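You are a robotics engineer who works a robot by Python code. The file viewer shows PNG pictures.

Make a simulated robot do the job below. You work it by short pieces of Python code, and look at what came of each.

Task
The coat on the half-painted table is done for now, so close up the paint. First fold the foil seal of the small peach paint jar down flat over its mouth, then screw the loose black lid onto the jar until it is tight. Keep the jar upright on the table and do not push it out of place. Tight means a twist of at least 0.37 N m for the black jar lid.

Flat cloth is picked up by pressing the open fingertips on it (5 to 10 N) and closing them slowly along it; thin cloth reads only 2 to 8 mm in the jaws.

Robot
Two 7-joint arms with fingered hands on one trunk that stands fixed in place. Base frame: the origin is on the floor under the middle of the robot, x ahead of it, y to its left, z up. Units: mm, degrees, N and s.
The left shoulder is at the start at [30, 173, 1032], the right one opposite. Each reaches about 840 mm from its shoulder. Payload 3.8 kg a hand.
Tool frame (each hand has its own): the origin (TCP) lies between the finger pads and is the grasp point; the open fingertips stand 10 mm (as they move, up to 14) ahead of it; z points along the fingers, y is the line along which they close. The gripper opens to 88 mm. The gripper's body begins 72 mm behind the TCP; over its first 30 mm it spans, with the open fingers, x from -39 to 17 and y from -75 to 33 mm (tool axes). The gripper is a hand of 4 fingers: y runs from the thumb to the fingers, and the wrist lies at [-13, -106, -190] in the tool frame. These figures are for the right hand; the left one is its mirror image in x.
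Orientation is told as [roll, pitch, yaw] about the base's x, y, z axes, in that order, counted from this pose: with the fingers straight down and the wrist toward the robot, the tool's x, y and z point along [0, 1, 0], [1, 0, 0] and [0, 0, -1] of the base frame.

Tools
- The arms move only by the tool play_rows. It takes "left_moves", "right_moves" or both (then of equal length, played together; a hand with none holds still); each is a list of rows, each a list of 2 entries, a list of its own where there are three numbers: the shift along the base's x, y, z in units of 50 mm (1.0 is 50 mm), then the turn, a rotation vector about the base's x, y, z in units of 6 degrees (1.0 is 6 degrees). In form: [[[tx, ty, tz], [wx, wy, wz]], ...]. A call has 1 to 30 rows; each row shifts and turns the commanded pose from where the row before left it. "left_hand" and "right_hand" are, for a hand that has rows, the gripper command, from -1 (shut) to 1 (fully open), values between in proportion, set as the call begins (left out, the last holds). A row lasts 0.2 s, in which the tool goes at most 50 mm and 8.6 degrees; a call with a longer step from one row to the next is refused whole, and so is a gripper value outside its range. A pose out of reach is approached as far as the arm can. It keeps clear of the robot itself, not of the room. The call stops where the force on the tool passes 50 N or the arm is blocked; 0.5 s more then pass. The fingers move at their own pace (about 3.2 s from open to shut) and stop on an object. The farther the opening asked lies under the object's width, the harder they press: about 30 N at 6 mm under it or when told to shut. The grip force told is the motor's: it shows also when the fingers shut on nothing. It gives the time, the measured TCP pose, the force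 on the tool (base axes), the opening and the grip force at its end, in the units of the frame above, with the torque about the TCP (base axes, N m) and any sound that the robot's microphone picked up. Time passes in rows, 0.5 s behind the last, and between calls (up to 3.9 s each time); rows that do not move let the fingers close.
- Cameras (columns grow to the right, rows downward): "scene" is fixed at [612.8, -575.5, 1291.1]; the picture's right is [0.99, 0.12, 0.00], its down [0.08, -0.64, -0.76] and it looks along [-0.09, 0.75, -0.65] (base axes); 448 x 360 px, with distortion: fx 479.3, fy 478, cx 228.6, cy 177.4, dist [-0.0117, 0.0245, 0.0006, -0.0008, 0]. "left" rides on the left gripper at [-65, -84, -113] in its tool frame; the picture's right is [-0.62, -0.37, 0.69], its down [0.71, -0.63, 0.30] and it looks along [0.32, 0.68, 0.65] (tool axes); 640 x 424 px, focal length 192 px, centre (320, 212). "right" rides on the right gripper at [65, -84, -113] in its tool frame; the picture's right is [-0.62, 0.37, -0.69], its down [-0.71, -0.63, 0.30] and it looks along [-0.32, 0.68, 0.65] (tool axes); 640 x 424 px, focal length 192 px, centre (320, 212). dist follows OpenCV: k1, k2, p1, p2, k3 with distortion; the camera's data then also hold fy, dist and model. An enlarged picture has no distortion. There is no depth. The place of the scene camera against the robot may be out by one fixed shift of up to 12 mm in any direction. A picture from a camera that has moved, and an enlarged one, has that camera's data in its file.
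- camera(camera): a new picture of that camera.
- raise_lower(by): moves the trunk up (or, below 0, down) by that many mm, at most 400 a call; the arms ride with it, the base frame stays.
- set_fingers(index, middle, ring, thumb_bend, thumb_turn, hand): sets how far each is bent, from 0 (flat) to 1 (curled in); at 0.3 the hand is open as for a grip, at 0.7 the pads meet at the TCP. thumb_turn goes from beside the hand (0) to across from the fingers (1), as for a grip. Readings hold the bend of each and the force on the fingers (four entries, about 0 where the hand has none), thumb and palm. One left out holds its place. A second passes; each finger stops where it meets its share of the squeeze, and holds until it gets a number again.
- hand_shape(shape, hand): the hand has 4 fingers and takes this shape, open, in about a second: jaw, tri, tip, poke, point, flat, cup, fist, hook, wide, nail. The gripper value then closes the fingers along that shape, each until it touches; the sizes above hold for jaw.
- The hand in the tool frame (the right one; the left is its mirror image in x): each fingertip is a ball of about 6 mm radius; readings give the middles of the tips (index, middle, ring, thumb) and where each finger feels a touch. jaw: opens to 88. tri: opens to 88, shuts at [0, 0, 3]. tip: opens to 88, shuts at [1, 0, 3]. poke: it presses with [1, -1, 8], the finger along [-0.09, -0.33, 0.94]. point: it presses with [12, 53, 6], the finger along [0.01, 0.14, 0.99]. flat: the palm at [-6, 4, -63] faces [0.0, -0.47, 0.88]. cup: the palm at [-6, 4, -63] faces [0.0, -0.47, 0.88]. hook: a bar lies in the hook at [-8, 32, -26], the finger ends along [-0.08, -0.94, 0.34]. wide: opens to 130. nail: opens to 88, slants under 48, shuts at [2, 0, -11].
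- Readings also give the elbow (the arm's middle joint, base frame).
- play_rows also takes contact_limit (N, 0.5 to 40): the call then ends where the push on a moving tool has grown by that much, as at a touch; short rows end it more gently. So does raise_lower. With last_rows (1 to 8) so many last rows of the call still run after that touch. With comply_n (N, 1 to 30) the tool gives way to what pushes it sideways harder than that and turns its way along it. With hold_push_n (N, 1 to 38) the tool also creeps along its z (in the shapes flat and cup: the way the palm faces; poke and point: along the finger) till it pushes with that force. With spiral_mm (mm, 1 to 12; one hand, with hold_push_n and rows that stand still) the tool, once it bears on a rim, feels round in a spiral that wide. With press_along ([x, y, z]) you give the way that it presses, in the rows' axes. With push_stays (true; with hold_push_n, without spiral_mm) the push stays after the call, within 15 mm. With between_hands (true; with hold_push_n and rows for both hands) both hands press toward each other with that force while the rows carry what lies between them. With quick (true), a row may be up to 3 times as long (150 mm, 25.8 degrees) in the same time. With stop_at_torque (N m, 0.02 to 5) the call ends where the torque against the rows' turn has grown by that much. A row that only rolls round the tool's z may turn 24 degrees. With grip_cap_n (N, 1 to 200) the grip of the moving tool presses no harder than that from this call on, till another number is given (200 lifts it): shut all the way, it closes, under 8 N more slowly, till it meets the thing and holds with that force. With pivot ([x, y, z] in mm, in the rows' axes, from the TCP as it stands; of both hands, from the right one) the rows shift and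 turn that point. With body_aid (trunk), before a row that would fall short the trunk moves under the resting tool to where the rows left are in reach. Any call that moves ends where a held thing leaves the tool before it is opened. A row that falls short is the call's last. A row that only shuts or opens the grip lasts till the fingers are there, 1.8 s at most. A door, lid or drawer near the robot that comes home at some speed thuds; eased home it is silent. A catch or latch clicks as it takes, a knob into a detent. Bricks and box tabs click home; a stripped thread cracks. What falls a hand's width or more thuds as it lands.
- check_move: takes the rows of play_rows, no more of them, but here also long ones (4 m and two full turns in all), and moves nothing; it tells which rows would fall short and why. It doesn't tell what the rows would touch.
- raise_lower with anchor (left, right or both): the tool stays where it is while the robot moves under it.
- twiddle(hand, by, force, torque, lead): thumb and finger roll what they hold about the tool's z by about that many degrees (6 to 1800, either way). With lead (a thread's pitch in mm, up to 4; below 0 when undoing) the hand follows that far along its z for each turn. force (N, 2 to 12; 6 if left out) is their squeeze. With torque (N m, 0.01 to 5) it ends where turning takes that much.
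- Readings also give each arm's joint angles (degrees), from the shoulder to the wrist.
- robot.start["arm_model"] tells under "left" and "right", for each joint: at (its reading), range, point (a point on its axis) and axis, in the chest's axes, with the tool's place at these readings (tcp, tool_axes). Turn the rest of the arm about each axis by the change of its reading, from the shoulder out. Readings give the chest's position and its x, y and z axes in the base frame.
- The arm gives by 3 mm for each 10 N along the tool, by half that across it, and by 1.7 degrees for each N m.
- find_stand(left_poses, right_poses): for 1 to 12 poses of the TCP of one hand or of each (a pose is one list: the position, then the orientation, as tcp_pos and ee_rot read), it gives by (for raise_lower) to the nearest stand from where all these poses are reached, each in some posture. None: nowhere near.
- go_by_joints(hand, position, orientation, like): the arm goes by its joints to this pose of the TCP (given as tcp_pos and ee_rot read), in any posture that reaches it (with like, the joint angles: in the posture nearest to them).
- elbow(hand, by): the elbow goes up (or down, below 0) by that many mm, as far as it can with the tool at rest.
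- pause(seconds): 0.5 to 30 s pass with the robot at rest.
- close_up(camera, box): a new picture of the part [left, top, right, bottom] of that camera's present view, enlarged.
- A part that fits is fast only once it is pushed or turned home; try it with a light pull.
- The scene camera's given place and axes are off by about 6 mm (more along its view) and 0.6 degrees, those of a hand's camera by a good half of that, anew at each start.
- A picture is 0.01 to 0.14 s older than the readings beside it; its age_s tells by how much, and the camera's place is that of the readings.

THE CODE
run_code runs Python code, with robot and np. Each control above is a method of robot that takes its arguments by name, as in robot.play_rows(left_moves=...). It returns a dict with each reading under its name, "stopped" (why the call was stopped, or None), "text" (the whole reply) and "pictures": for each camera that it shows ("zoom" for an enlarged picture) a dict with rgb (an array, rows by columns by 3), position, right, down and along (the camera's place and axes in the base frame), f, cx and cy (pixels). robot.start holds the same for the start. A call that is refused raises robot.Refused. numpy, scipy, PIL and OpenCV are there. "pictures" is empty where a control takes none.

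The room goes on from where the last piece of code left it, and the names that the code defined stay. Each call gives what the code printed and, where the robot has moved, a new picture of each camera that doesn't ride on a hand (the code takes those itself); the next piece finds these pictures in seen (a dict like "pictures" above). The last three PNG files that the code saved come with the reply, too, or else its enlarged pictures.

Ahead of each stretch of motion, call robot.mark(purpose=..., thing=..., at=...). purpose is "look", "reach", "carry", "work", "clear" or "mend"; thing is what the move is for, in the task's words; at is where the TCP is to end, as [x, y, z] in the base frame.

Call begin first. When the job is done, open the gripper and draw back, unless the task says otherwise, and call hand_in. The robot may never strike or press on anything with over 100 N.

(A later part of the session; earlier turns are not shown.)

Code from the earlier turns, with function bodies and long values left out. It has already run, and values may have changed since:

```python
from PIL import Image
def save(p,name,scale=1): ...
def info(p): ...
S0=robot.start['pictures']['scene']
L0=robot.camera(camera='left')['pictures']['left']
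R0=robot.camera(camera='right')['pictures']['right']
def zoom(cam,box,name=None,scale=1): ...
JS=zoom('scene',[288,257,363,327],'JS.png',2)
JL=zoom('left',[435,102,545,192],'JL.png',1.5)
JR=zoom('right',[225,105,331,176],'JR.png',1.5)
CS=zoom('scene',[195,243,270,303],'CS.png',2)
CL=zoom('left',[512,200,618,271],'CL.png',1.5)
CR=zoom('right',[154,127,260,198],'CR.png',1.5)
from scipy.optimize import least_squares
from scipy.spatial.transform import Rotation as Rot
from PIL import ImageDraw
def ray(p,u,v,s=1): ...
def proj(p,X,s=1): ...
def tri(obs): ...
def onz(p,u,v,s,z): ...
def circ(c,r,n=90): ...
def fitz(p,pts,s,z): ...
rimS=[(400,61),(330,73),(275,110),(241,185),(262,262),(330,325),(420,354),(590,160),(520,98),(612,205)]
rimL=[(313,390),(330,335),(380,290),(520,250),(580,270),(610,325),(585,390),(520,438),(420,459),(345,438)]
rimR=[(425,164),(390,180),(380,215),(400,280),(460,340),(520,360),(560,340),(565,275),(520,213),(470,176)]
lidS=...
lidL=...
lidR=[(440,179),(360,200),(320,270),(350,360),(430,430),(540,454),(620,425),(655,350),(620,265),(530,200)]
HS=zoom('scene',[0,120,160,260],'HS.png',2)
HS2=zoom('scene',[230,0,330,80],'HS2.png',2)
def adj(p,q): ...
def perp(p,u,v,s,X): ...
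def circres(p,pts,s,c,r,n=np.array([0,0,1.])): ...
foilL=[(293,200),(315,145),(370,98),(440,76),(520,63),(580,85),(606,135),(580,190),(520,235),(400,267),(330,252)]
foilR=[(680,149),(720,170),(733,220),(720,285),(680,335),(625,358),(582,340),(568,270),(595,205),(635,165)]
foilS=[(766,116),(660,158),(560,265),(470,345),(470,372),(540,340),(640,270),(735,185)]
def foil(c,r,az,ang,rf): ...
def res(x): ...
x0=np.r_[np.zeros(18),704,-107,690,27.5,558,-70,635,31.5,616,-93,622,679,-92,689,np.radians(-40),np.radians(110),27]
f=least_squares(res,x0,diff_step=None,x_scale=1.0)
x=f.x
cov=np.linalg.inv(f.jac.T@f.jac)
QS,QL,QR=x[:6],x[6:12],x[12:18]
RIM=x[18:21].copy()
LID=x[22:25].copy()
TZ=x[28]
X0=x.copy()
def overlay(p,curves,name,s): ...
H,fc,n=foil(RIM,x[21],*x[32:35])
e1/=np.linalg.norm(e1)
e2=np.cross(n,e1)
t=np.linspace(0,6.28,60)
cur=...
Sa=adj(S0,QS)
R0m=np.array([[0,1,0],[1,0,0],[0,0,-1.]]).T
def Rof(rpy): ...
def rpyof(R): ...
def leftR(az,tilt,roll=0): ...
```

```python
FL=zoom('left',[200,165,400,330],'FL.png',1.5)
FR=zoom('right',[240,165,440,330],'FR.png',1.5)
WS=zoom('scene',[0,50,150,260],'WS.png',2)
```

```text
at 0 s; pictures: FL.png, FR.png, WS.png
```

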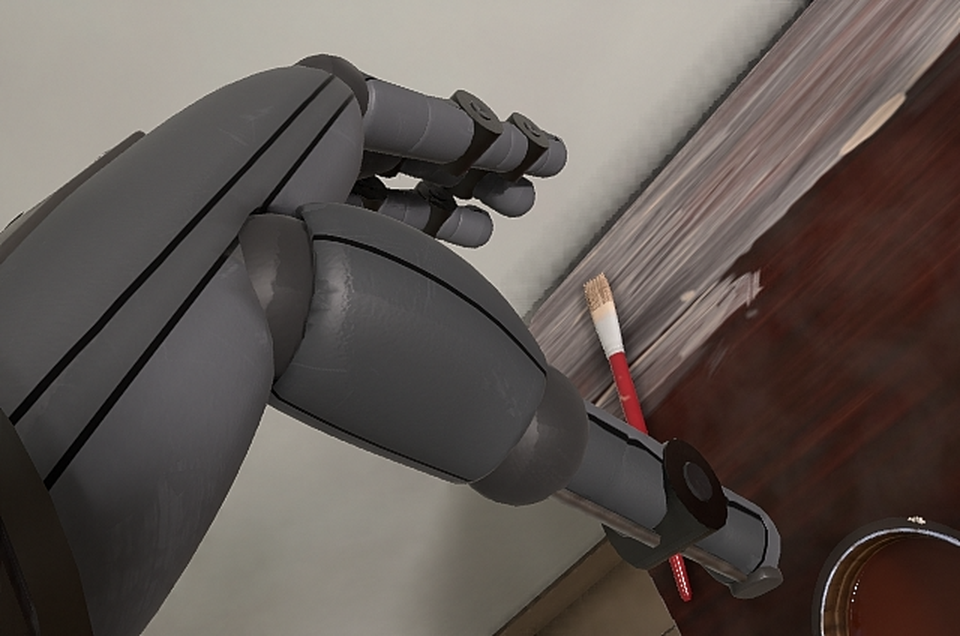

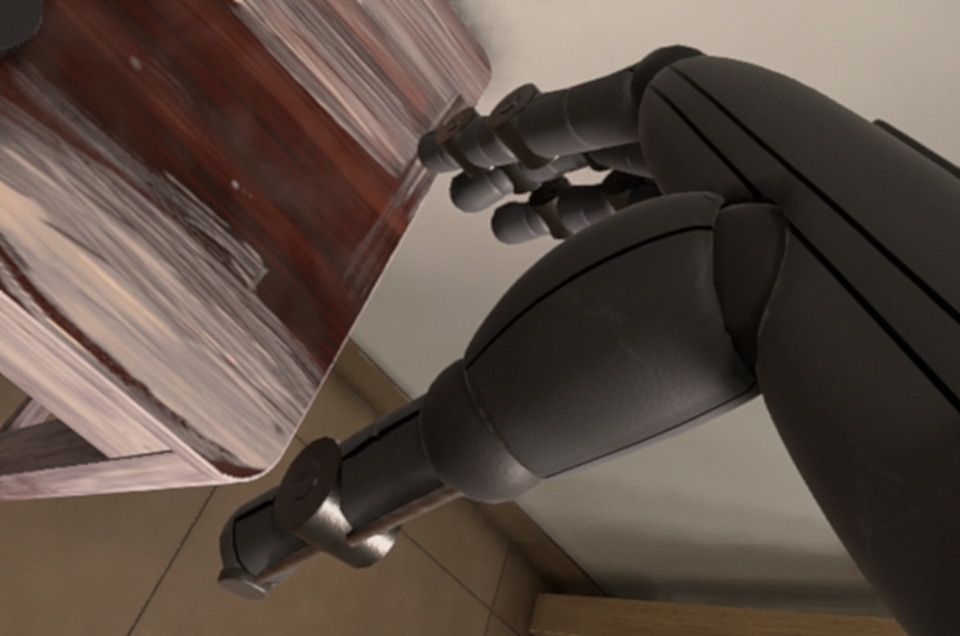

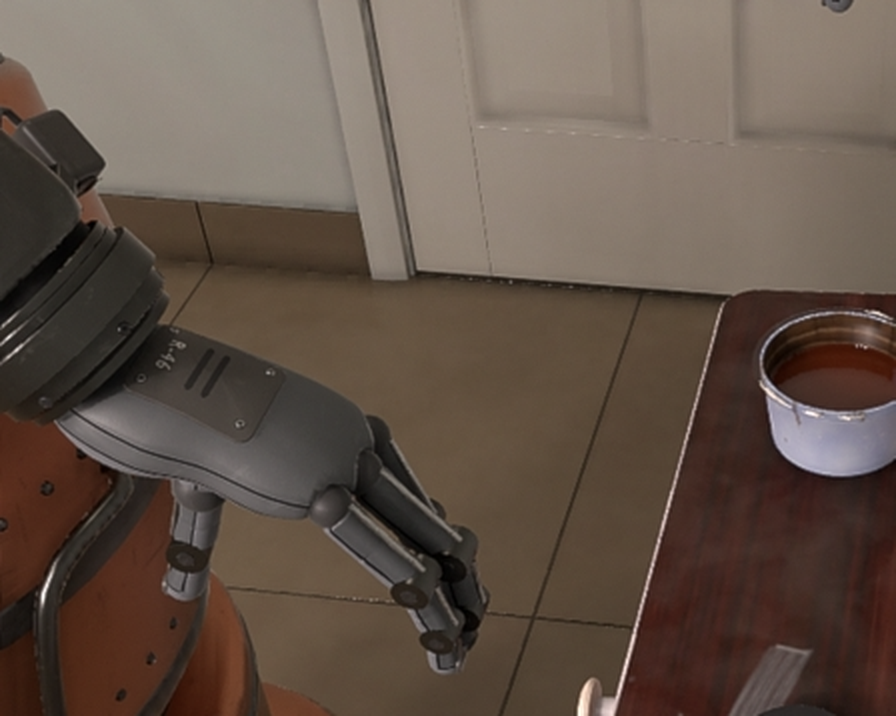

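```python
AM=robot.start['arm_model']
def fk(hand,q,chest=np.array([0.4,0,1031.])):
    m=AM[hand]; R=np.eye(3); t=np.zeros(3); pts=[]
    for i in range(7):
        p=np.array(m['point'][i]); a=np.array(m['axis'][i]); a=a/np.linalg.norm(a)
        pts.append(R@p+t+chest)
        Ri=Rot.from_rotvec(a*np.radians(q[i]-m['at'][i])).as_matrix()
        t=R@(p-Ri@p)+t; R=R@Ri
    return R@np.array(m['tcp'])+t+chest, R@np.array(m['tool_axes']).T, np.array(pts)
for e in (2,10,20,30,40,50,60,90):
    q=list(AM['right']['at']); q[3]=e; P=fk('right',q)[2]; print(e,np.linalg.norm(P[5]-P[1]))
ST=robot.start
def pose(h,r=None):
    r=r or ST; return np.array(r[h+'_tcp_pos'],float),Rof(r[h+'_ee_rot'])
def row(p0,R0,p1,R1): return [list(map(float,(np.array(p1)-p0)/50)),list(map(float,Rot.from_matrix(R1@R0.T).as_rotvec(degrees=True)/6))]
p,R=pose('right')
for yaw in(-30,0,10,30):
    print(yaw,robot.check_move(right_moves=[row(p,R,[705,-107,686],Rof([0,0,yaw]))])['text'])
print(robot.find_stand(right_poses=[[705,-107,686,0,0,0]])['text'],robot.find_stand(right_poses=[[558,-70,628,0,0,0]])['text'])
p,R=pose('left')
for az in(-50,-65):
    print(az,robot.check_move(left_moves=[row(p,R,[705,-107,652],leftR(az,20))])['text'])
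```

```text
2 621.1704911855204
10 623.8607255779242
20 622.9559075532019
30 617.3174498856613
40 606.9884712013376
50 592.0479799878183
60 572.6103098519154
90 488.9689296034012
-30 every row is in reach
right fingertips at the last pose, as now bent (base frame): [[750.0, -127.0, 684.0], [744.0, -140.0, 683.0], [737.0, -152.0, 686.0], [662.0, -82.0, 685.0]]
0 every row is in reach
right fingertips at the last pose, as now bent (base frame): [[754.0, -102.0, 684.0], [755.0, -116.0, 683.0], [756.0, -130.0, 686.0], [655.0, -107.0, 685.0]]
10 every row is in reach
right fingertips at the last pose, as now bent (base frame): [[753.0, -94.0, 684.0], [756.0, -107.0, 683.0], [759.0, -121.0, 686.0], [656.0, -116.0, 685.0]]
30 every row is in reach
right fingertips at the last pose, as now bent (base frame): [[745.0, -78.0, 684.0], [753.0, -90.0, 683.0], [760.0, -102.0, 686.0], [662.0, -132.0, 685.0]]
by: 0.0 by: 0.0
-50 every row is in reach
left fingertips at the last pose, as now bent (base frame): [[745.0, -78.0, 656.0], [744.0, -74.0, 643.0], [739.0, -68.0, 631.0], [668.0, -139.0, 652.0]]
-65 every row is in reach
left fingertips at the last pose, as now bent (base frame): [[751.0, -89.0, 656.0], [751.0, -85.0, 643.0], [747.0, -78.0, 631.0], [661.0, -128.0, 652.0]]
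at 0 s; pictures: scene
```

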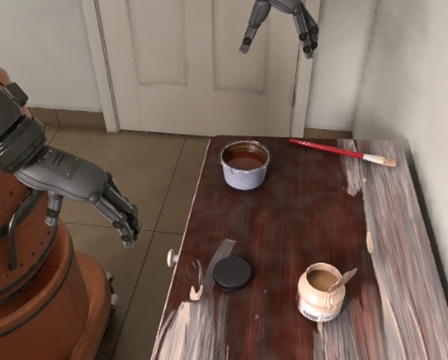

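```python
def wd(h,p,R,cz):
    s=1 if h=='right' else -1
    w=np.array(p)+R@np.array([-12.6*s,-106,-189.8]); return np.linalg.norm(w-[30,-173.4*s,cz+0.3])
for yaw in range(-60,80,10): print(yaw,[round(wd('right',[705,-107,686],Rof([0,0,yaw]),cz)) for cz in(1031,995)])
for az in(-45,-50,-55,-60,-65,-70,-75,-80): print(az,[[round(wd('left',[705,-107,652],leftR(az,t),cz)) for cz in(1031,995)] for t in (15,20,25)])
# finger joints in the left tool frame
pl,Rl=pose('left'); pr,Rr=pose('right')
def totool(p,P,R,mirror=False):
    o=dict(p); M=np.diag([-1,1,1.]) if mirror else np.eye(3)
    o['position']=M@R.T@(p['position']-P)
    for k in('right','down','along'): o[k]=M@R.T@p[k]
    return o
A=totool(adj(HS2,QS),pl,Rl);B=totool(FL,pl,Rl);C=totool(adj(HS,QS),pr,Rr,True);D=totool(FR,pr,Rr,True)
for nm,ob in[('idx tip',[(A,703,496,2),(B,546,157,1.5)]),('idx DIP disc',[(A,683,440,2),(B,529,129,1.5)]),('idx PIP disc',[(A,651,328,2),(B,478,110,1.5)]),('idx MCP',[(A,598,97,2),(B,325,93,1.5),(C,556,292,2)]),('th IP disc',[(A,154,369,2),(B,697,481,1.5)]),('th MCP',[(A,222,208,2),(B,518,434,1.5)]),('th tip',[(A,130,446,2),(B,738,540,1.5)])]:
    print(nm,tri(ob))
ft=np.array(ST['left_fingertips']); print(proj(B,ft,1.5)); ftr=np.array(ST['right_fingertips'])*[-1,1,1]; print(proj(D,ftr,1.5))
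ax=Rr@np.array([0,0.602,0.798]); w=pr+Rr@np.array([-12.6,-106,-189.8]); e1=Rr[:,0];e2=np.cross(ax,e1)
overlay(adj(WS,QS),[w+ax*d+40*(np.outer(np.cos(t),e1)+np.outer(np.sin(t),e2)) for d in (55,85)]+[np.array([R0['position']])],'a.png',2)
```

```text
-60 [649, 641]
-50 [633, 625]
-40 [619, 611]
-30 [607, 599]
-20 [599, 590]
-10 [594, 585]
0 [592, 584]
10 [595, 586]
20 [600, 592]
30 [610, 601]
40 [622, 614]
50 [636, 628]
60 [653, 645]
70 [670, 663]
-45 [[621, 602], [616, 598], [612, 595]]
-50 [[620, 601], [614, 596], [610, 592]]
-55 [[620, 601], [614, 595], [609, 592]]
-60 [[622, 603], [616, 597], [611, 594]]
-65 [[626, 607], [619, 601], [614, 597]]
-70 [[632, 613], [625, 607], [620, 602]]
-75 [[639, 621], [632, 614], [626, 609]]
-80 [[648, 630], [641, 624], [635, 618]]
idx tip (array([-7.9, 47.4,  2.7]), [array([-0.6, -1. ,  1.4]), array([ 0.6,  1. , -1.4])])
idx DIP disc (array([-14.5,  42.9, -10.5]), [array([-0.5, -0.8,  1.2]), array([ 0.5,  0.8, -1.2])])
idx PIP disc (array([-16.2,  35.6, -30.2]), [array([-0.6, -0.7,  1.4]), array([ 0.6,  0.7, -1.4])])
idx MCP (array([-12.2,  23.7, -65.4]), [array([-0.8, -0.5,  2. ]), array([ 0.4,  0.8, -2.2]), array([ 0.3, -0.3,  0.2])])
th IP disc (array([-13.5, -45.6, -17.9]), [array([-0.3, -0.8,  0.5]), array([ 0.3,  0.8, -0.5])])
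th MCP (array([ -6.9, -35.8, -43. ]), [array([-0.4, -0.7,  0.8]), array([ 0.4,  0.7, -0.8])])
th tip (array([ -5.3, -49.9,  -0.1]), [array([-0.2, -0.6,  0.3]), array([ 0.2,  0.6, -0.3])])
[[526.93 158.04]
 [498.97 195.79]
 [456.43 231.12]
 [714.9  557.58]]
[[436.41 157.61]
 [468.58 197.39]
 [508.19 232.39]
 [249.63 560.58]]
at 0 s; pictures: a.png
```

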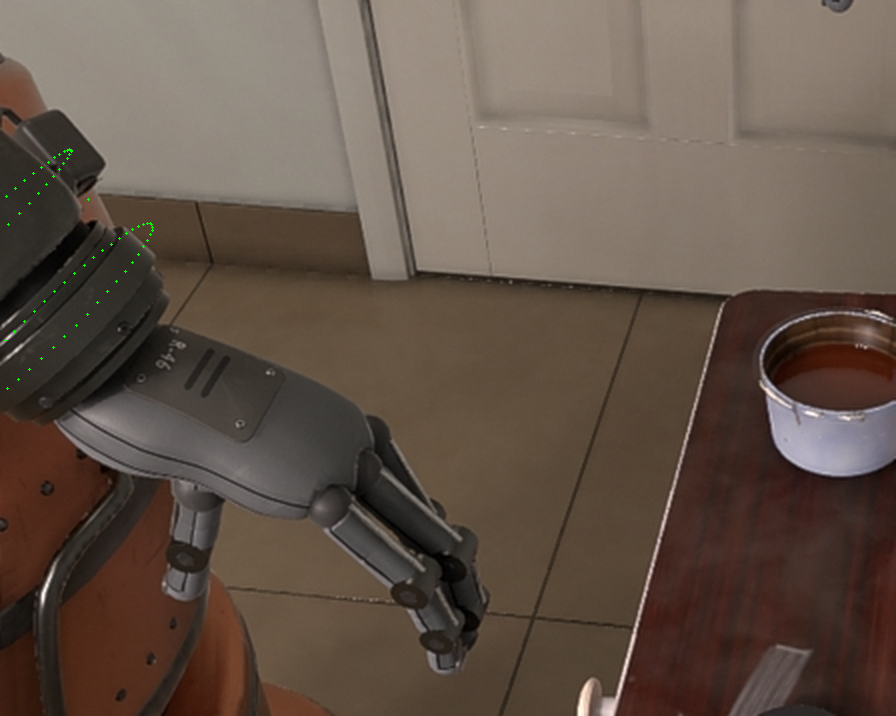

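```python
from scipy.interpolate import PchipInterpolator
def brief(r,hs=('left','right')):
    global ST
    ST=r
    print('t',r['time'],'stopped:',r['stopped'],'chest',r.get('chest position'))
    for h in hs:
        print(' ',h,*[f"{k}={r.get(h+'_'+k)}" for k in('tcp_pos','ee_rot','ft_force','wrist_torque','grip_width','grasp_force','finger forces','joint angles')])
    known=('time','left_','right_','trunk travel','chest ')
    ex=[l for l in r['text'].split('\n') if not l.startswith(known) or 'mean' in l or 'touch' in l]
    if ex: print('  ',ex)
    return r
def path(start,wps,n,ease=True):
    # wps: (fraction, pos, R); smooth curve sampled in n rows
    p0,Ra=start; fr=[0]+[w[0] for w in wps]
    P=PchipInterpolator(fr,np.array([p0]+[w[1] for w in wps],float))
    V=PchipInterpolator(fr,np.array([np.zeros(3)]+[Rot.from_matrix(w[2]@Ra.T).as_rotvec() for w in wps]))
    u=np.linspace(0,1,n+1)
    if ease: u=0.5*u+0.5*(3*u**2-2*u**3)
    return [(P(a),Rot.from_rotvec(V(a)).as_matrix()@Ra) for a in u]
def rows(ps):
    out=[row(*a,*b) for a,b in zip(ps[:-1],ps[1:])]
    m=(max(np.linalg.norm(o[0]) for o in out)*50,max(np.linalg.norm(o[1]) for o in out)*6)
    return out
hd=np.array([np.cos(X0[32]),np.sin(X0[32]),0]); RF=Rof([0,0,-30]); mid=np.array([-9.2,50.5,2.9])
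def foldtcp(s,z): return H+hd*s+[0,0,z]-RF@mid
print(foldtcp(42,40),wd('right',foldtcp(42,40),RF,995))
robot.mark(purpose='reach',thing='foil seal of the paint jar',at=list(map(float,foldtcp(42,40))))
brief(robot.raise_lower(by=-36))
ps=path(pose('right'),[(0.68,foldtcp(10,92),Rof([0,0,-27])),(0.84,foldtcp(40,74),RF),(1,foldtcp(42,40),RF)],14)
for p,R in ps: print(p,p+R@mid)
rr=rows(ps); c=robot.check_move(right_moves=rr)['text']; print(c)
if c.startswith('every row'):
    brief(robot.play_rows(right_moves=rr))
    R1=robot.camera(camera='right')['pictures']['right']; save(R1,'R1.png',1.5)
    L1=robot.camera(camera='left')['pictures']['left']; save(L1,'L1.png',1.5)
```

```text
[ 713.27 -125.08  731.28] 596.7473731624402
t 1.1 stopped: None chest [-0.9, -1.3, 995.7]
  left tcp_pos=[604.1, 101.2, 924.8] ee_rot=[0.0, 0.0, 0.0] ft_force=[-0.1, -0.7, -0.3] wrist_torque=[0.0, -0.02, -0.04] grip_width=87.4 grasp_force=0.0 finger forces=[0.0, 0.1, 0.0, 0.0, 0.0, 0.1] joint angles=[-36.0, 41.0, -36.3, 90.6, -4.3, 20.1, 10.9]
  right tcp_pos=[410.6, -217.0, 843.3] ee_rot=[0.0, -0.1, -0.1] ft_force=[0.6, -0.3, -0.2] wrist_torque=[0.0, 0.01, 0.0] grip_width=87.4 grasp_force=0.0 finger forces=[0.0, 0.0, 0.0, 0.1, 0.0, 0.0] joint angles=[-13.6, 14.8, -23.7, 139.3, 22.8, -13.9, -38.2]
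[ 410.6 -217.   843.3] [ 461.09 -226.29  840.49]
[ 437.69 -199.89  840.28] [ 487.75 -211.26  837.46]
[ 471.2  -180.11  836.13] [ 520.6  -194.05  833.3 ]
[ 508.46 -160.01  830.9 ] [ 556.97 -176.79  828.05]
[ 546.93 -141.57  824.64] [ 594.33 -161.27  821.78]
[ 584.29 -126.18  817.48] [ 630.42 -148.71  814.61]
[ 618.59 -114.59  809.57] [ 663.35 -139.74  806.69]
[ 648.34 -106.94  801.14] [ 691.71 -134.4   798.25]
[ 672.53 -102.86  792.43] [ 714.59 -132.29  789.53]
[ 690.73 -101.63  783.72] [ 731.6  -132.68  780.82]
[ 704.61 -111.87  775.4 ] [ 744.36 -144.36  772.5 ]
[ 711.77 -123.42  766.18] [ 750.91 -156.63  763.28]
[ 712.72 -124.49  754.59] [ 751.86 -157.71  751.69]
[ 713.16 -124.96  742.12] [ 752.3  -158.18  739.22]
[ 713.27 -125.08  731.28] [ 752.4  -158.3   728.38]
every row is in reach
right fingertips at the last pose, as now bent (base frame): [[758.0, -145.0, 730.0], [752.0, -158.0, 729.0], [745.0, -170.0, 732.0], [670.0, -100.0, 731.0]]
t 4.4 stopped: None chest [-0.8, -1.2, 995.6]
  left tcp_pos=[605.4, 101.8, 923.5] ee_rot=[0.0, 0.0, 0.0] ft_force=[-0.4, 0.6, -0.1] wrist_torque=[0.0, 0.0, -0.03] grip_width=87.4 grasp_force=0.0 finger forces=[0.1, 0.0, 0.0, 0.0, 0.1, 0.1] joint angles=[-35.9, 41.0, -36.3, 90.6, -4.3, 20.0, 11.0]
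  right tcp_pos=[712.7, -126.1, 731.7] ee_rot=[-0.2, 0.4, -30.2] ft_force=[0.6, 0.1, -0.6] wrist_torque=[-0.02, -0.01, 0.01] grip_width=87.4 grasp_force=0.0 finger forces=[0.1, 0.0, 0.0, 0.0, 0.0, 0.0] joint angles=[-28.5, 96.1, -79.8, 47.4, 52.2, 37.9, 25.3]
   ["right joints allow a turn about the tool's z of: [20.0, -70.0]"]
at 4 s; pictures: scene, R1.png, L1.png
```

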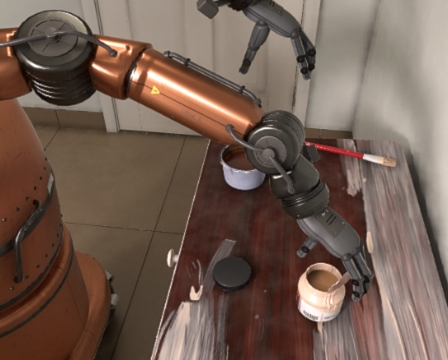

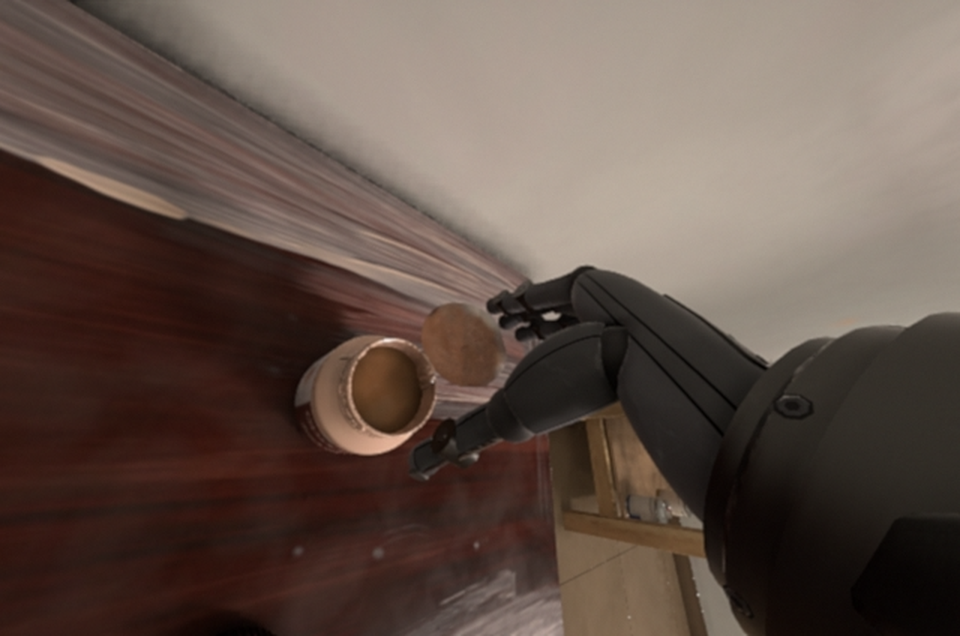

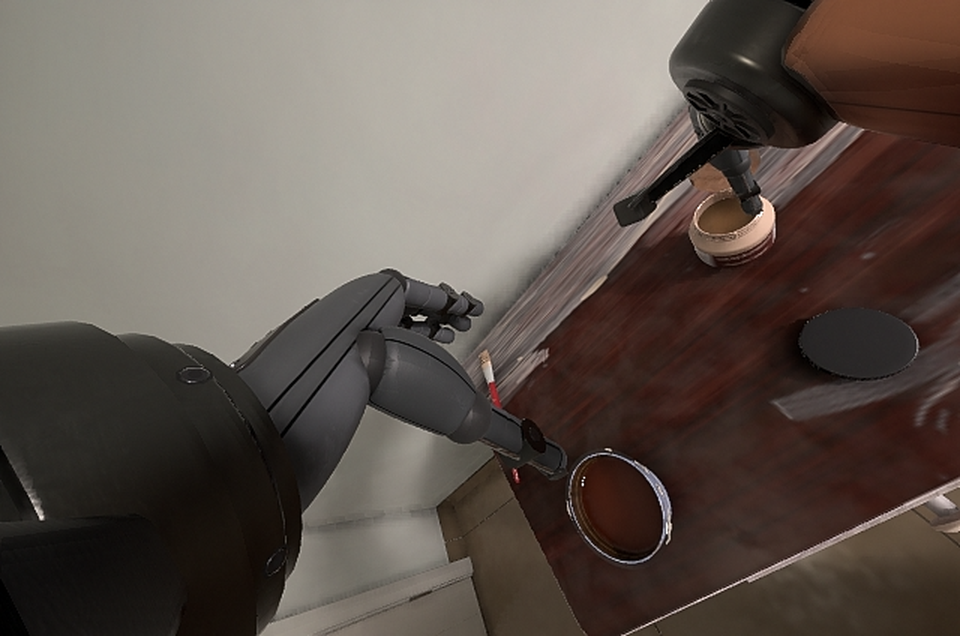

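```python
JR1=zoom('right',[185,195,355,308],'JR1.png',1.5); P1=pose('right')
JS1=zoom('scene',[285,235,385,325],'JS1.png',2)
overlay(JR1,cur,'a.png',1.5)
SP1=zoom('right',[180,335,290,408])
print(info(JR1))
```

```text
{'position': array([673.3, -26. , 844. ]), 'right': array([ 0.01, -0.72,  0.69]), 'down': array([-0.91, -0.3 , -0.3 ]), 'along': array([ 0.42, -0.62, -0.66]), 'f': 718.9, 'cx': 507.6, 'cy': 63.8, 'age_s': 0.042, 'rgb': (424, 640, 3)}
at 4 s; pictures: JR1.png, JS1.png, a.png
```

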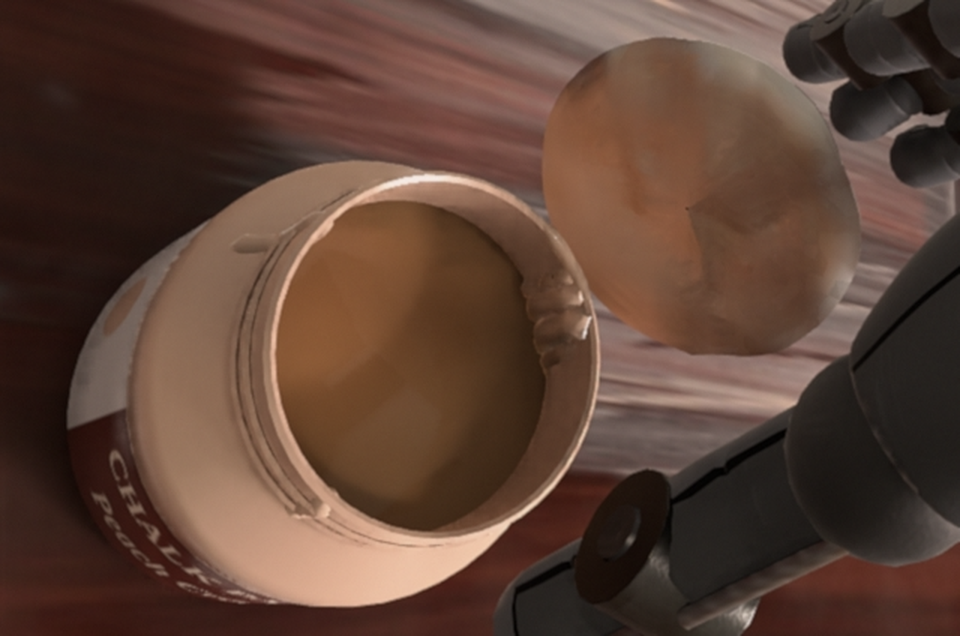

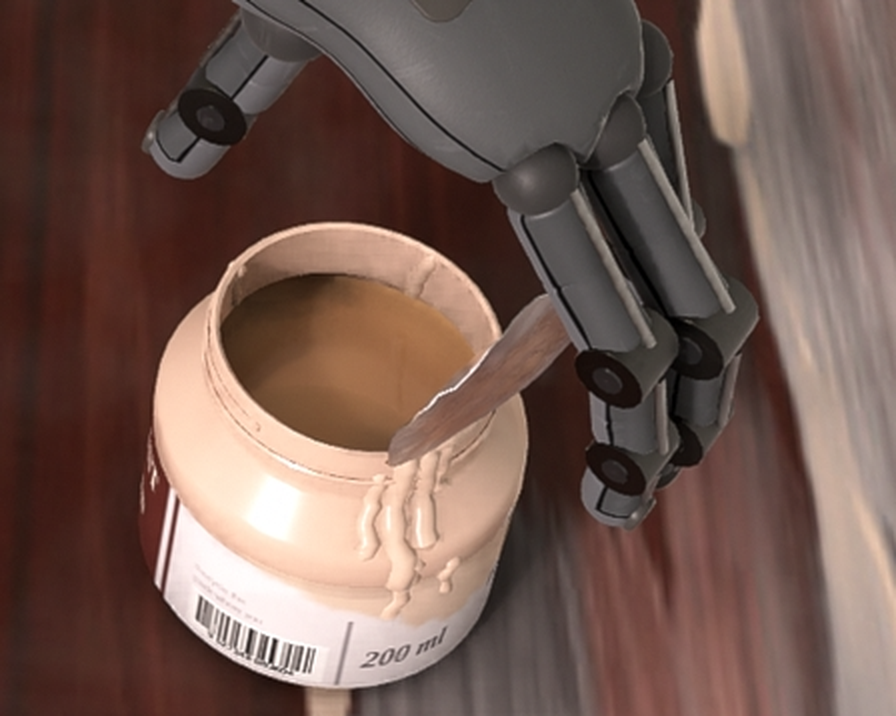

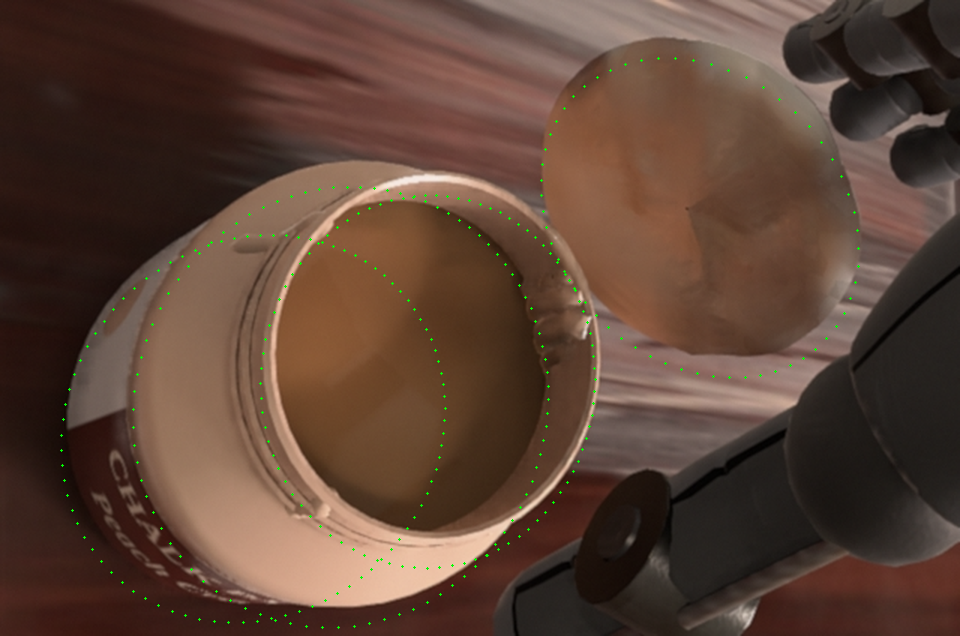

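```python
def adjc(p,q):
    M=np.c_[p['right'],p['down'],p['along']]
    return adj(p,np.r_[M@q[:3],M@q[3:]])
rimR1=[(425,172),(360,190),(305,243),(272,330),(280,425),(340,505),(430,538),(510,521),(575,455),(599,360),(575,260),(510,194)]
foilR1=[(660,38),(590,62),(546,130),(600,300),(690,353),(780,351),(840,297),(860,230),(830,125),(760,61)]
tipsR=np.array(robot.start['right_fingertips']); tipsL=np.array(robot.start['left_fingertips'])
W=lambda P,v:P[0]+P[1]@np.array(v)
P0r=pose('right',robot.start);P0l=pose('left',robot.start)
OBS_C=[('s',JS,rimS,2,'rim',.6),('l',JL,rimL,1.5,'rim',.7),('r',JR,rimR,1.5,'rim',1),('r',JR1,rimR1,1.5,'rim',.5),('s',CS,lidS,2,'lid',.5),('l',CL,lidL,1.5,'lid',.7),('r',CR,lidR,1.5,'lid',.7),
       ('s',JS,foilS,2,'foil',1.5),('l',JL,foilL,1.5,'foil',1.5),('r',JR,foilR,1.5,'foil',1.5),('r',JR1,foilR1,1.5,'foil',1.5)]
OBS_P=[('s',CS,835,573,2,'sp',.5),('l',CL,208,11,1.5,'sp',.6),('r',CR,741,307,1.5,'sp',.6),('r',R1,298,551,1.5,'sp',1),('s',JS,268,116,2,'dr',1),('l',JL,497,456,1.5,'dr',1),('r',JR,379,256,1.5,'dr',1),('r',JR1,321,509,1.5,'dr',1)]
OBS_K=[('s',HS2,130,446,2,W(P0l,tipsL[3]),1.5),('s',HS2,703,496,2,W(P0l,tipsL[0]),1.5),('s',HS,278,517,2,W(P0r,tipsR[3]),1.2),('s',HS,667,630,2,W(P0r,tipsR[2]),1.2),
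       ('s',JS1,182,146,2,W(P1,tipsR[3]),.8),('s',JS1,613,495,2,W(P1,tipsR[2]),.8),
       ('r',JR1,813,52,1.5,W(P1,tipsR[0]),.6),('r',JR1,860,110,1.5,W(P1,tipsR[1]),.6),('r',JR1,920,157,1.5,W(P1,tipsR[2]),.6),('r',FR,258,543,1.5,W(P0r,tipsR[3]),.8),
       ('l',FL,546,157,1.5,W(P0l,tipsL[0]),.6),('l',FL,514,196,1.5,W(P0l,tipsL[1]),.6),('l',FL,472,227,1.5,W(P0l,tipsL[2]),.6),('l',FL,741,543,1.5,W(P0l,tipsL[3]),.8)]
def res2(x,show=False):
    Q={'s':x[:6],'l':x[6:12],'r':x[12:18]}; c=x[18:21];r=x[21]
    out=[Q['s'][:3]/7,Q['s'][3:]/0.5,Q['l'][:3]/2.5,Q['l'][3:]/0.3,Q['r'][:3]/2.5,Q['r'][3:]/0.3]
    H_,fc,n=foil(c,r,*x[32:35]); up=np.array([0,0,1.])
    G={'rim':(c,r,up),'lid':(x[22:25],x[25],up),'foil':(fc,x[34],n),'sp':x[26:29],'dr':x[29:32]}
    for k,p,pts,s,g,w in OBS_C:
        e=circres(adjc(p,Q[k]),pts,s,*G[g]); out.append(e/w)
        if show: print(k,g,np.abs(e).max().round(2))
    for k,p,u,v,s,g,w in OBS_P+OBS_K:
        e=perp(adjc(p,Q[k]),u,v,s,G[g] if isinstance(g,str) else g); out.append(e/w)
        if show: print(k,g,e)
    return np.concatenate(out)
def solve():
    global x,QS,QL,QR,RIM,LID,TZ,H,hd
    x0=X0.copy(); x0[:18]=0
    f=least_squares(res2,x0); x=f.x
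    print('qs',x[:6],'ql',x[6:12],'qr',x[12:18]);print('rim',x[18:22],'lid',x[22:26],'speck',x[26:29],'foil',np.degrees(x[32:34]),x[34],f.cost)
    print(np.sqrt(np.diag(np.linalg.inv(f.jac.T@f.jac)))[18:29]); res2(x,True)
    QS,QL,QR=x[:6],x[6:12],x[12:18]; RIM=x[18:21].copy(); LID=x[22:25].copy(); TZ=x[28]
    H=foil(RIM,x[21],*x[32:35])[0]; hd=np.array([np.cos(x[32]),np.sin(x[32]),0])
solve()
```

```text
qs [ 1.79  4.91 -7.51 -0.4   0.03 -0.45] ql [-3.94  0.73 -2.14  0.07 -0.08  0.04] qr [-1.13  1.46 -0.94 -0.07  0.24  0.12]
rim [ 707.25 -107.49  687.51   27.99] lid [559.55 -70.73 630.43  32.3 ] speck [619.09 -94.38 617.73] foil [-47.29 102.42] 28.327125354442817 19.75437719032479
[0.38 0.42 0.58 0.13 0.54 0.65 0.82 0.11 0.59 0.66 0.92]
s rim 0.49
l rim 0.65
r rim 1.23
r rim 0.32
s lid 0.57
l lid 0.42
r lid 0.63
s foil 1.77
l foil 1.14
r foil 0.94
r foil 0.77
s sp [-0.03  0.08  0.06]
l sp [-0.05 -0.01 -0.01]
r sp [-0.07 -0.01 -0.06]
r sp [ 0.47 -0.24 -0.04]
s dr [-0.63 -0.62 -0.58]
l dr [0.26 0.13 0.06]
r dr [0.33 0.55 0.49]
r dr [ 0.05 -0.06  0.03]
s [553.4 101.2 958.7] [-1.17  0.24  0.7 ]
s [652.6  96.1 957.8] [-0.5  -0.02 -0.09]
s [ 359.5  -217.31  878.81] [-0.1  -0.04  0.03]
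s [ 459.66 -239.99  880.29] [0.03 0.15 0.11]
s [ 669.14 -101.33  730.95] [ 0.46 -0.17 -0.11]
s [ 744.43 -171.18  731.63] [-0.05 -0.09 -0.08]
r [ 758.13 -146.42  729.54] [ 0.27 -0.08  0.29]
r [ 751.69 -159.45  728.48] [0.38 0.02 0.25]
r [ 744.43 -171.18  731.63] [-0.12  0.16 -0.29]
r [ 359.5  -217.31  878.81] [-0.76 -0.11 -0.18]
l [652.6  96.1 957.8] [0.3  0.2  0.43]
l [653.6 109.6 956. ] [ 0.23 -0.7  -0.16]
l [654.1 124.4 959. ] [-0.42  0.1  -0.42]
l [553.4 101.2 958.7] [-0.31  0.75  0.31]
at 4 s; pictures: none, as the robot has not moved
```

```python
robot.mark(purpose='work',thing='foil seal of the paint jar',at=list(map(float,foldtcp(-37,6.5))))
ps=path(pose('right'),[(0.22,foldtcp(15,38),RF),(0.48,foldtcp(-10,37),RF),(0.68,foldtcp(-26,30),RF),(0.85,foldtcp(-34,20),RF),(1,foldtcp(-37,11),RF)],12)
r=brief(robot.play_rows(right_moves=rows(ps)),['right'])
a=zoom('right',[235,150,405,263],'a.png',1.5); b=zoom('scene',[275,235,375,325],'b.png',2)
```

```text
t 7.2 stopped: None chest [0.6, 0.3, 994.7]
  right tcp_pos=[663.5, -64.2, 701.5] ee_rot=[0.1, -0.1, -29.6] ft_force=[0.1, 0.3, -0.3] wrist_torque=[0.01, 0.01, 0.01] grip_width=87.4 grasp_force=0.0 finger forces=[0.0, 0.0, 0.0, 0.0, 0.0, 0.0] joint angles=[-41.8, 99.3, -75.8, 63.5, 56.6, 30.9, 24.2]
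   ["right joints allow a turn about the tool's z of: [30.0, -100.0]"]
at 7 s; pictures: scene, a.png, b.png
```

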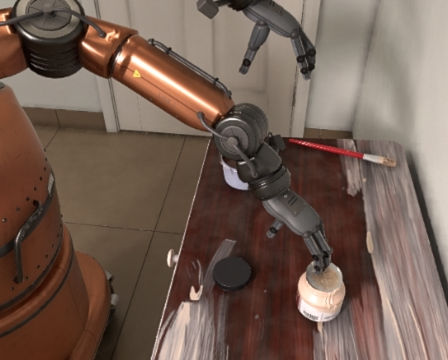

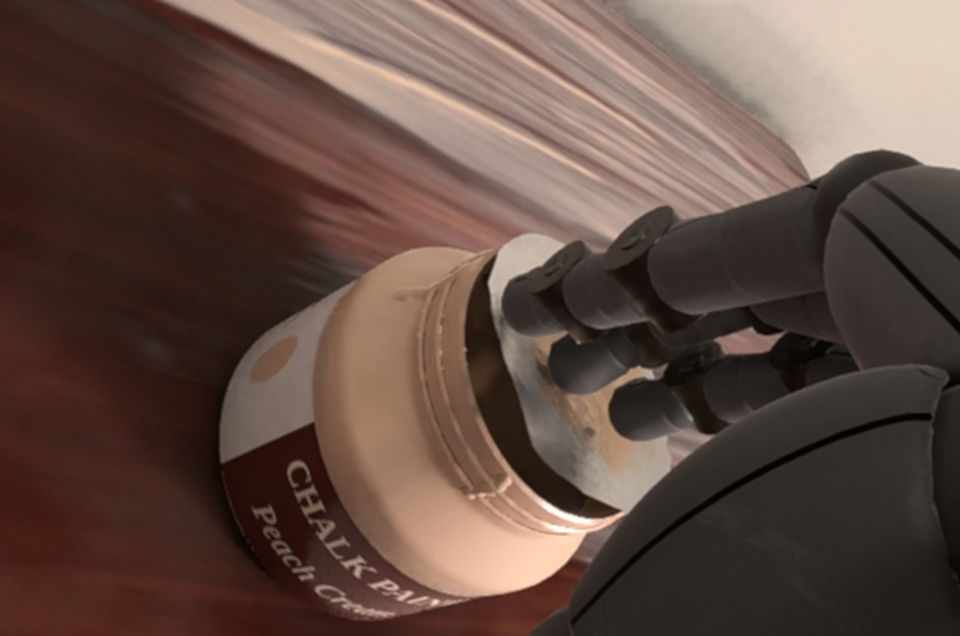

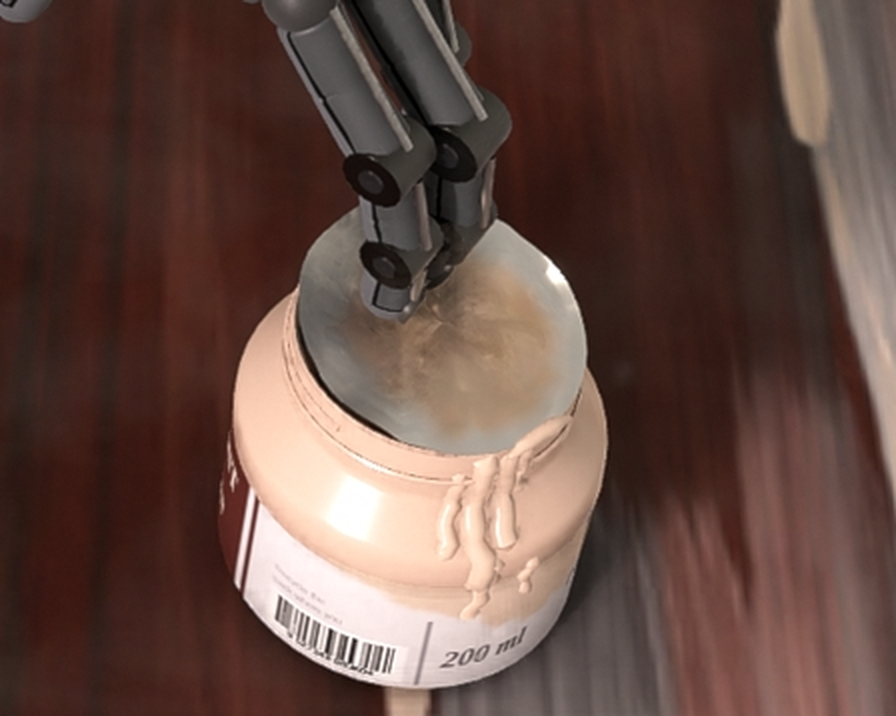

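```python
r=brief(robot.play_rows(right_moves=[[[0,0,-1.3/50],[0,0,0]]]*5,contact_limit=2.5),['right'])
print(r['text'])
a=zoom('right',[235,150,405,263],'a.png',1.5); b=zoom('scene',[275,235,375,325],'b.png',2)
```

```text
t 8.9 stopped: stopped in row 5 (right hand): the force on the tool changed by as much as was asked; the commanded pose now lies on the row's line, as far along as the tool got chest [0.5, 0.3, 994.7]
  right tcp_pos=[664.2, -67.8, 696.9] ee_rot=[0.2, -0.3, -29.6] ft_force=[0.2, 0.3, 1.3] wrist_torque=[-0.04, -0.04, 0.0] grip_width=87.8 grasp_force=0.1 finger forces=[0.0, 1.5, 0.0, 0.1, 0.1, 0.0] joint angles=[-41.5, 99.5, -75.3, 63.7, 56.7, 30.0, 24.0]
   ['right_touch: [-, [-8.9, 52.8, 9.4], -, -]', "right joints allow a turn about the tool's z of: [30.0, -100.0]", "stopped in row 5 (right hand): the force on the tool changed by as much as was asked; the commanded pose now lies on the row's line, as far along as the tool got"]
time: 8.9
left_tcp_pos: [605.3, 101.8, 923.6]
left_ee_rot: [0.0, 0.0, 0.0]
left_ft_force: [0.4, -0.2, 0.0]
left_wrist_torque: [0.01, -0.03, -0.03]
left_grip_width: 87.4
left_grasp_force: 0.1
left_shape: jaw
left_bend: [0.3, 0.3, 0.3, 0.3, 0.97]
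left_finger forces: [0.1, 0.1, 0.1, 0.0, 0.1, 0.1]
left_fingertips: [[-5.0, 49.0, 1.8], [8.5, 50.0, 3.6], [23.3, 50.5, 0.6], [0.1, -50.2, 0.9]]
left_joint angles: [-36.0, 41.0, -36.3, 90.6, -4.3, 20.2, 10.9]
left_elbow: [230.5, 140.6, 1246.9]
right_tcp_pos: [664.2, -67.8, 696.9]
right_ee_rot: [0.2, -0.3, -29.6]
right_ft_force: [0.2, 0.3, 1.3]
right_wrist_torque: [-0.04, -0.04, 0.0]
right_grip_width: 87.8
right_grasp_force: 0.1
right_shape: jaw
right_bend: [0.3, 0.3, 0.3, 0.3, 0.97]
right_finger forces: [0.0, 1.5, 0.0, 0.1, 0.1, 0.0]
right_fingertips: [[5.3, 49.5, 1.8], [-9.2, 50.5, 2.9], [-23.0, 50.1, -0.2], [-0.5, -50.1, 1.1]]
right_touch: [-, [-8.9, 52.8, 9.4], -, -]
right_joint angles: [-41.5, 99.5, -75.3, 63.7, 56.7, 30.0, 24.0]
right_elbow: [291.3, 20.9, 1001.7]
right joints allow a turn about the tool's z of: [30.0, -100.0]
trunk travel left (down, up): [-1.0, 589.0]
chest position: [0.5, 0.3, 994.7]
chest axes: [[1.0, 0.0, -0.0002], [0.0, 1.0, -0.0001], [0.0002, 0.0001, 1.0]]
stopped in row 5 (right hand): the force on the tool changed by as much as was asked; the commanded pose now lies on the row's line, as far along as the tool got
at 9 s; pictures: scene, a.png, b.png
```

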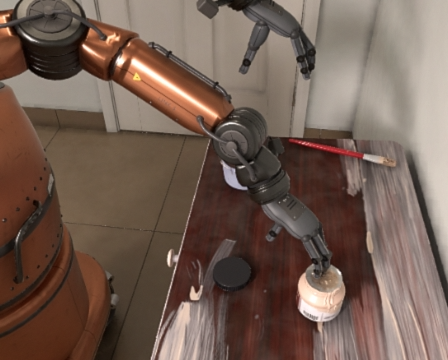

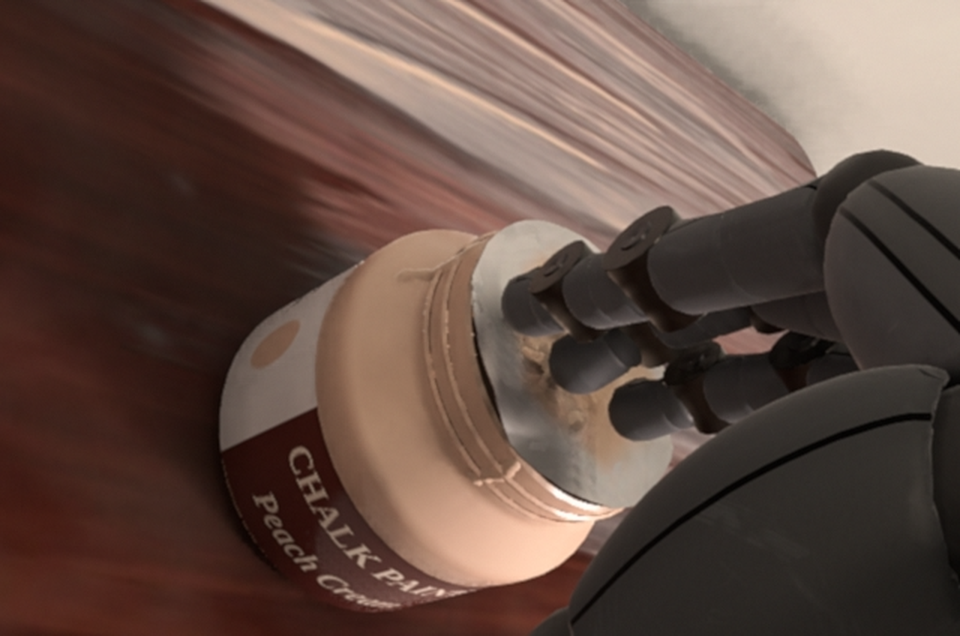

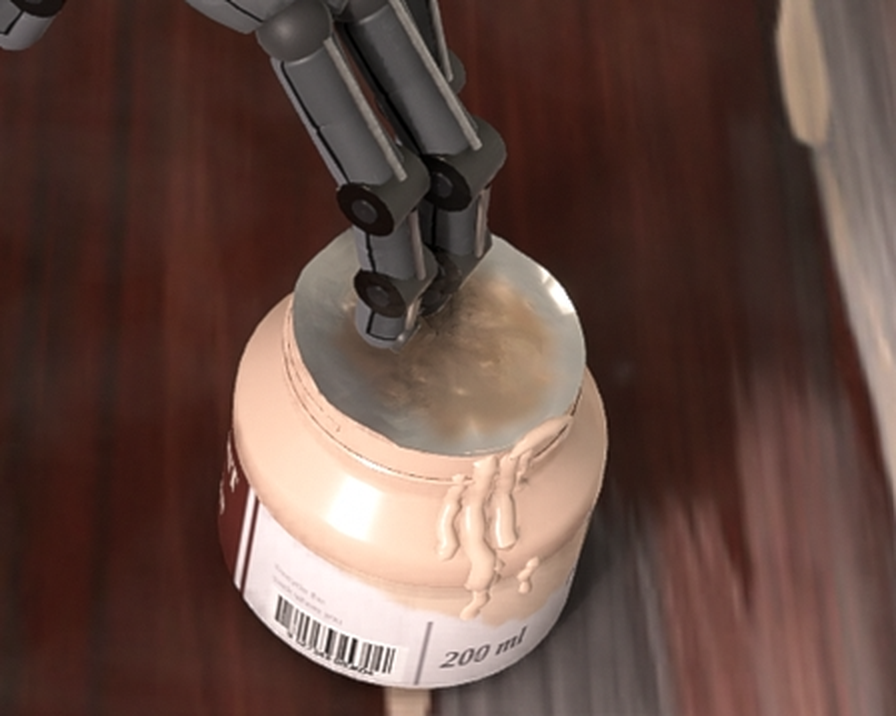

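```python
A=totool(adjc(HS2,QS),*P0l);B=totool(adjc(FL,QL),*P0l);C=totool(adjc(HS,QS),*P0r,True);D=totool(adjc(FR,QR),*P0r,True);E=totool(adjc(JS1,QS),*P1,True)
for nm,ob in[('idx DIP disc',[(A,683,440,2),(B,529,129,1.5),(D,455,125,1.5)]),('idx PIP disc',[(A,651,328,2),(B,478,110,1.5),(D,514,105,1.5)]),('idx MCP',[(A,598,97,2),(B,325,93,1.5),(C,556,292,2),(E,636,57,2)]),('th IP disc',[(A,154,369,2),(B,697,481,1.5),(D,308,484,1.5)]),('th MCP',[(A,222,208,2),(B,518,434,1.5),(D,485,432,1.5)]),('bulge',[(A,275,85,2),(B,410,340,1.5),(D,610,335,1.5)]),
   ('ring PIP disc',[(C,613,535,2),(E,607,379,2)]),('ring DIP disc',[(C,655,605,2),(E,615,470,2)]),('ring MCP',[(C,497,401,2),(E,537,180,2)]),('mid PIP disc',[(C,672,492,2),(E,690,349,2)])]:
    print(nm,tri(ob))
```

```text
idx DIP disc (array([-11.7,  44.6, -11.3]), [array([-0. , -0.1,  0.1]), array([ 0. ,  0.1, -0.1]), array([-0., -0.,  0.])])
idx PIP disc (array([-13.3,  37.3, -31.5]), [array([ 0. ,  0. , -0.1]), array([ 0.2,  0.2, -0.4]), array([-0.3, -0.2,  0.5])])
idx MCP (array([-10. ,  24.5, -67.4]), [array([-0.1, -0.4,  0.4]), array([-0.3,  0.5, -0.7]), array([ 0.3, -0.4,  0.1]), array([0.2, 0.2, 0.2])])
th IP disc (array([ -8. , -44.6, -16.6]), [array([ 0.1,  0.1, -0.1]), array([ 0.6,  0. , -0.4]), array([-0.7, -0.1,  0.5])])
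th MCP (array([ -2.2, -34.6, -43. ]), [array([ 0.1,  0.1, -0.2]), array([ 0., -0., -0.]), array([-0.1, -0.1,  0.2])])
bulge (array([ -8.4, -27.3, -64.8]), [array([-0.5, -0.7,  1.2]), array([ 0.6,  0.6, -1.3]), array([-0.1,  0.1,  0. ])])
ring PIP disc (array([ 28.6,  44.7, -35.3]), [array([ 0.1, -0.1,  0.1]), array([-0.1,  0.1, -0.1])])
ring DIP disc (array([ 26.9,  50.1, -12.3]), [array([ 0.1, -0. ,  0.1]), array([-0.1,  0. , -0.1])])
ring MCP (array([ 23.2,  23.1, -66.2]), [array([ 0.2, -0.1,  0.2]), array([-0.2,  0.1, -0.2])])
mid PIP disc (array([ 13. ,  52.8, -33.7]), [array([ 0., -0.,  0.]), array([-0.,  0., -0.])])
at 9 s; pictures: none, as the robot has not moved
```

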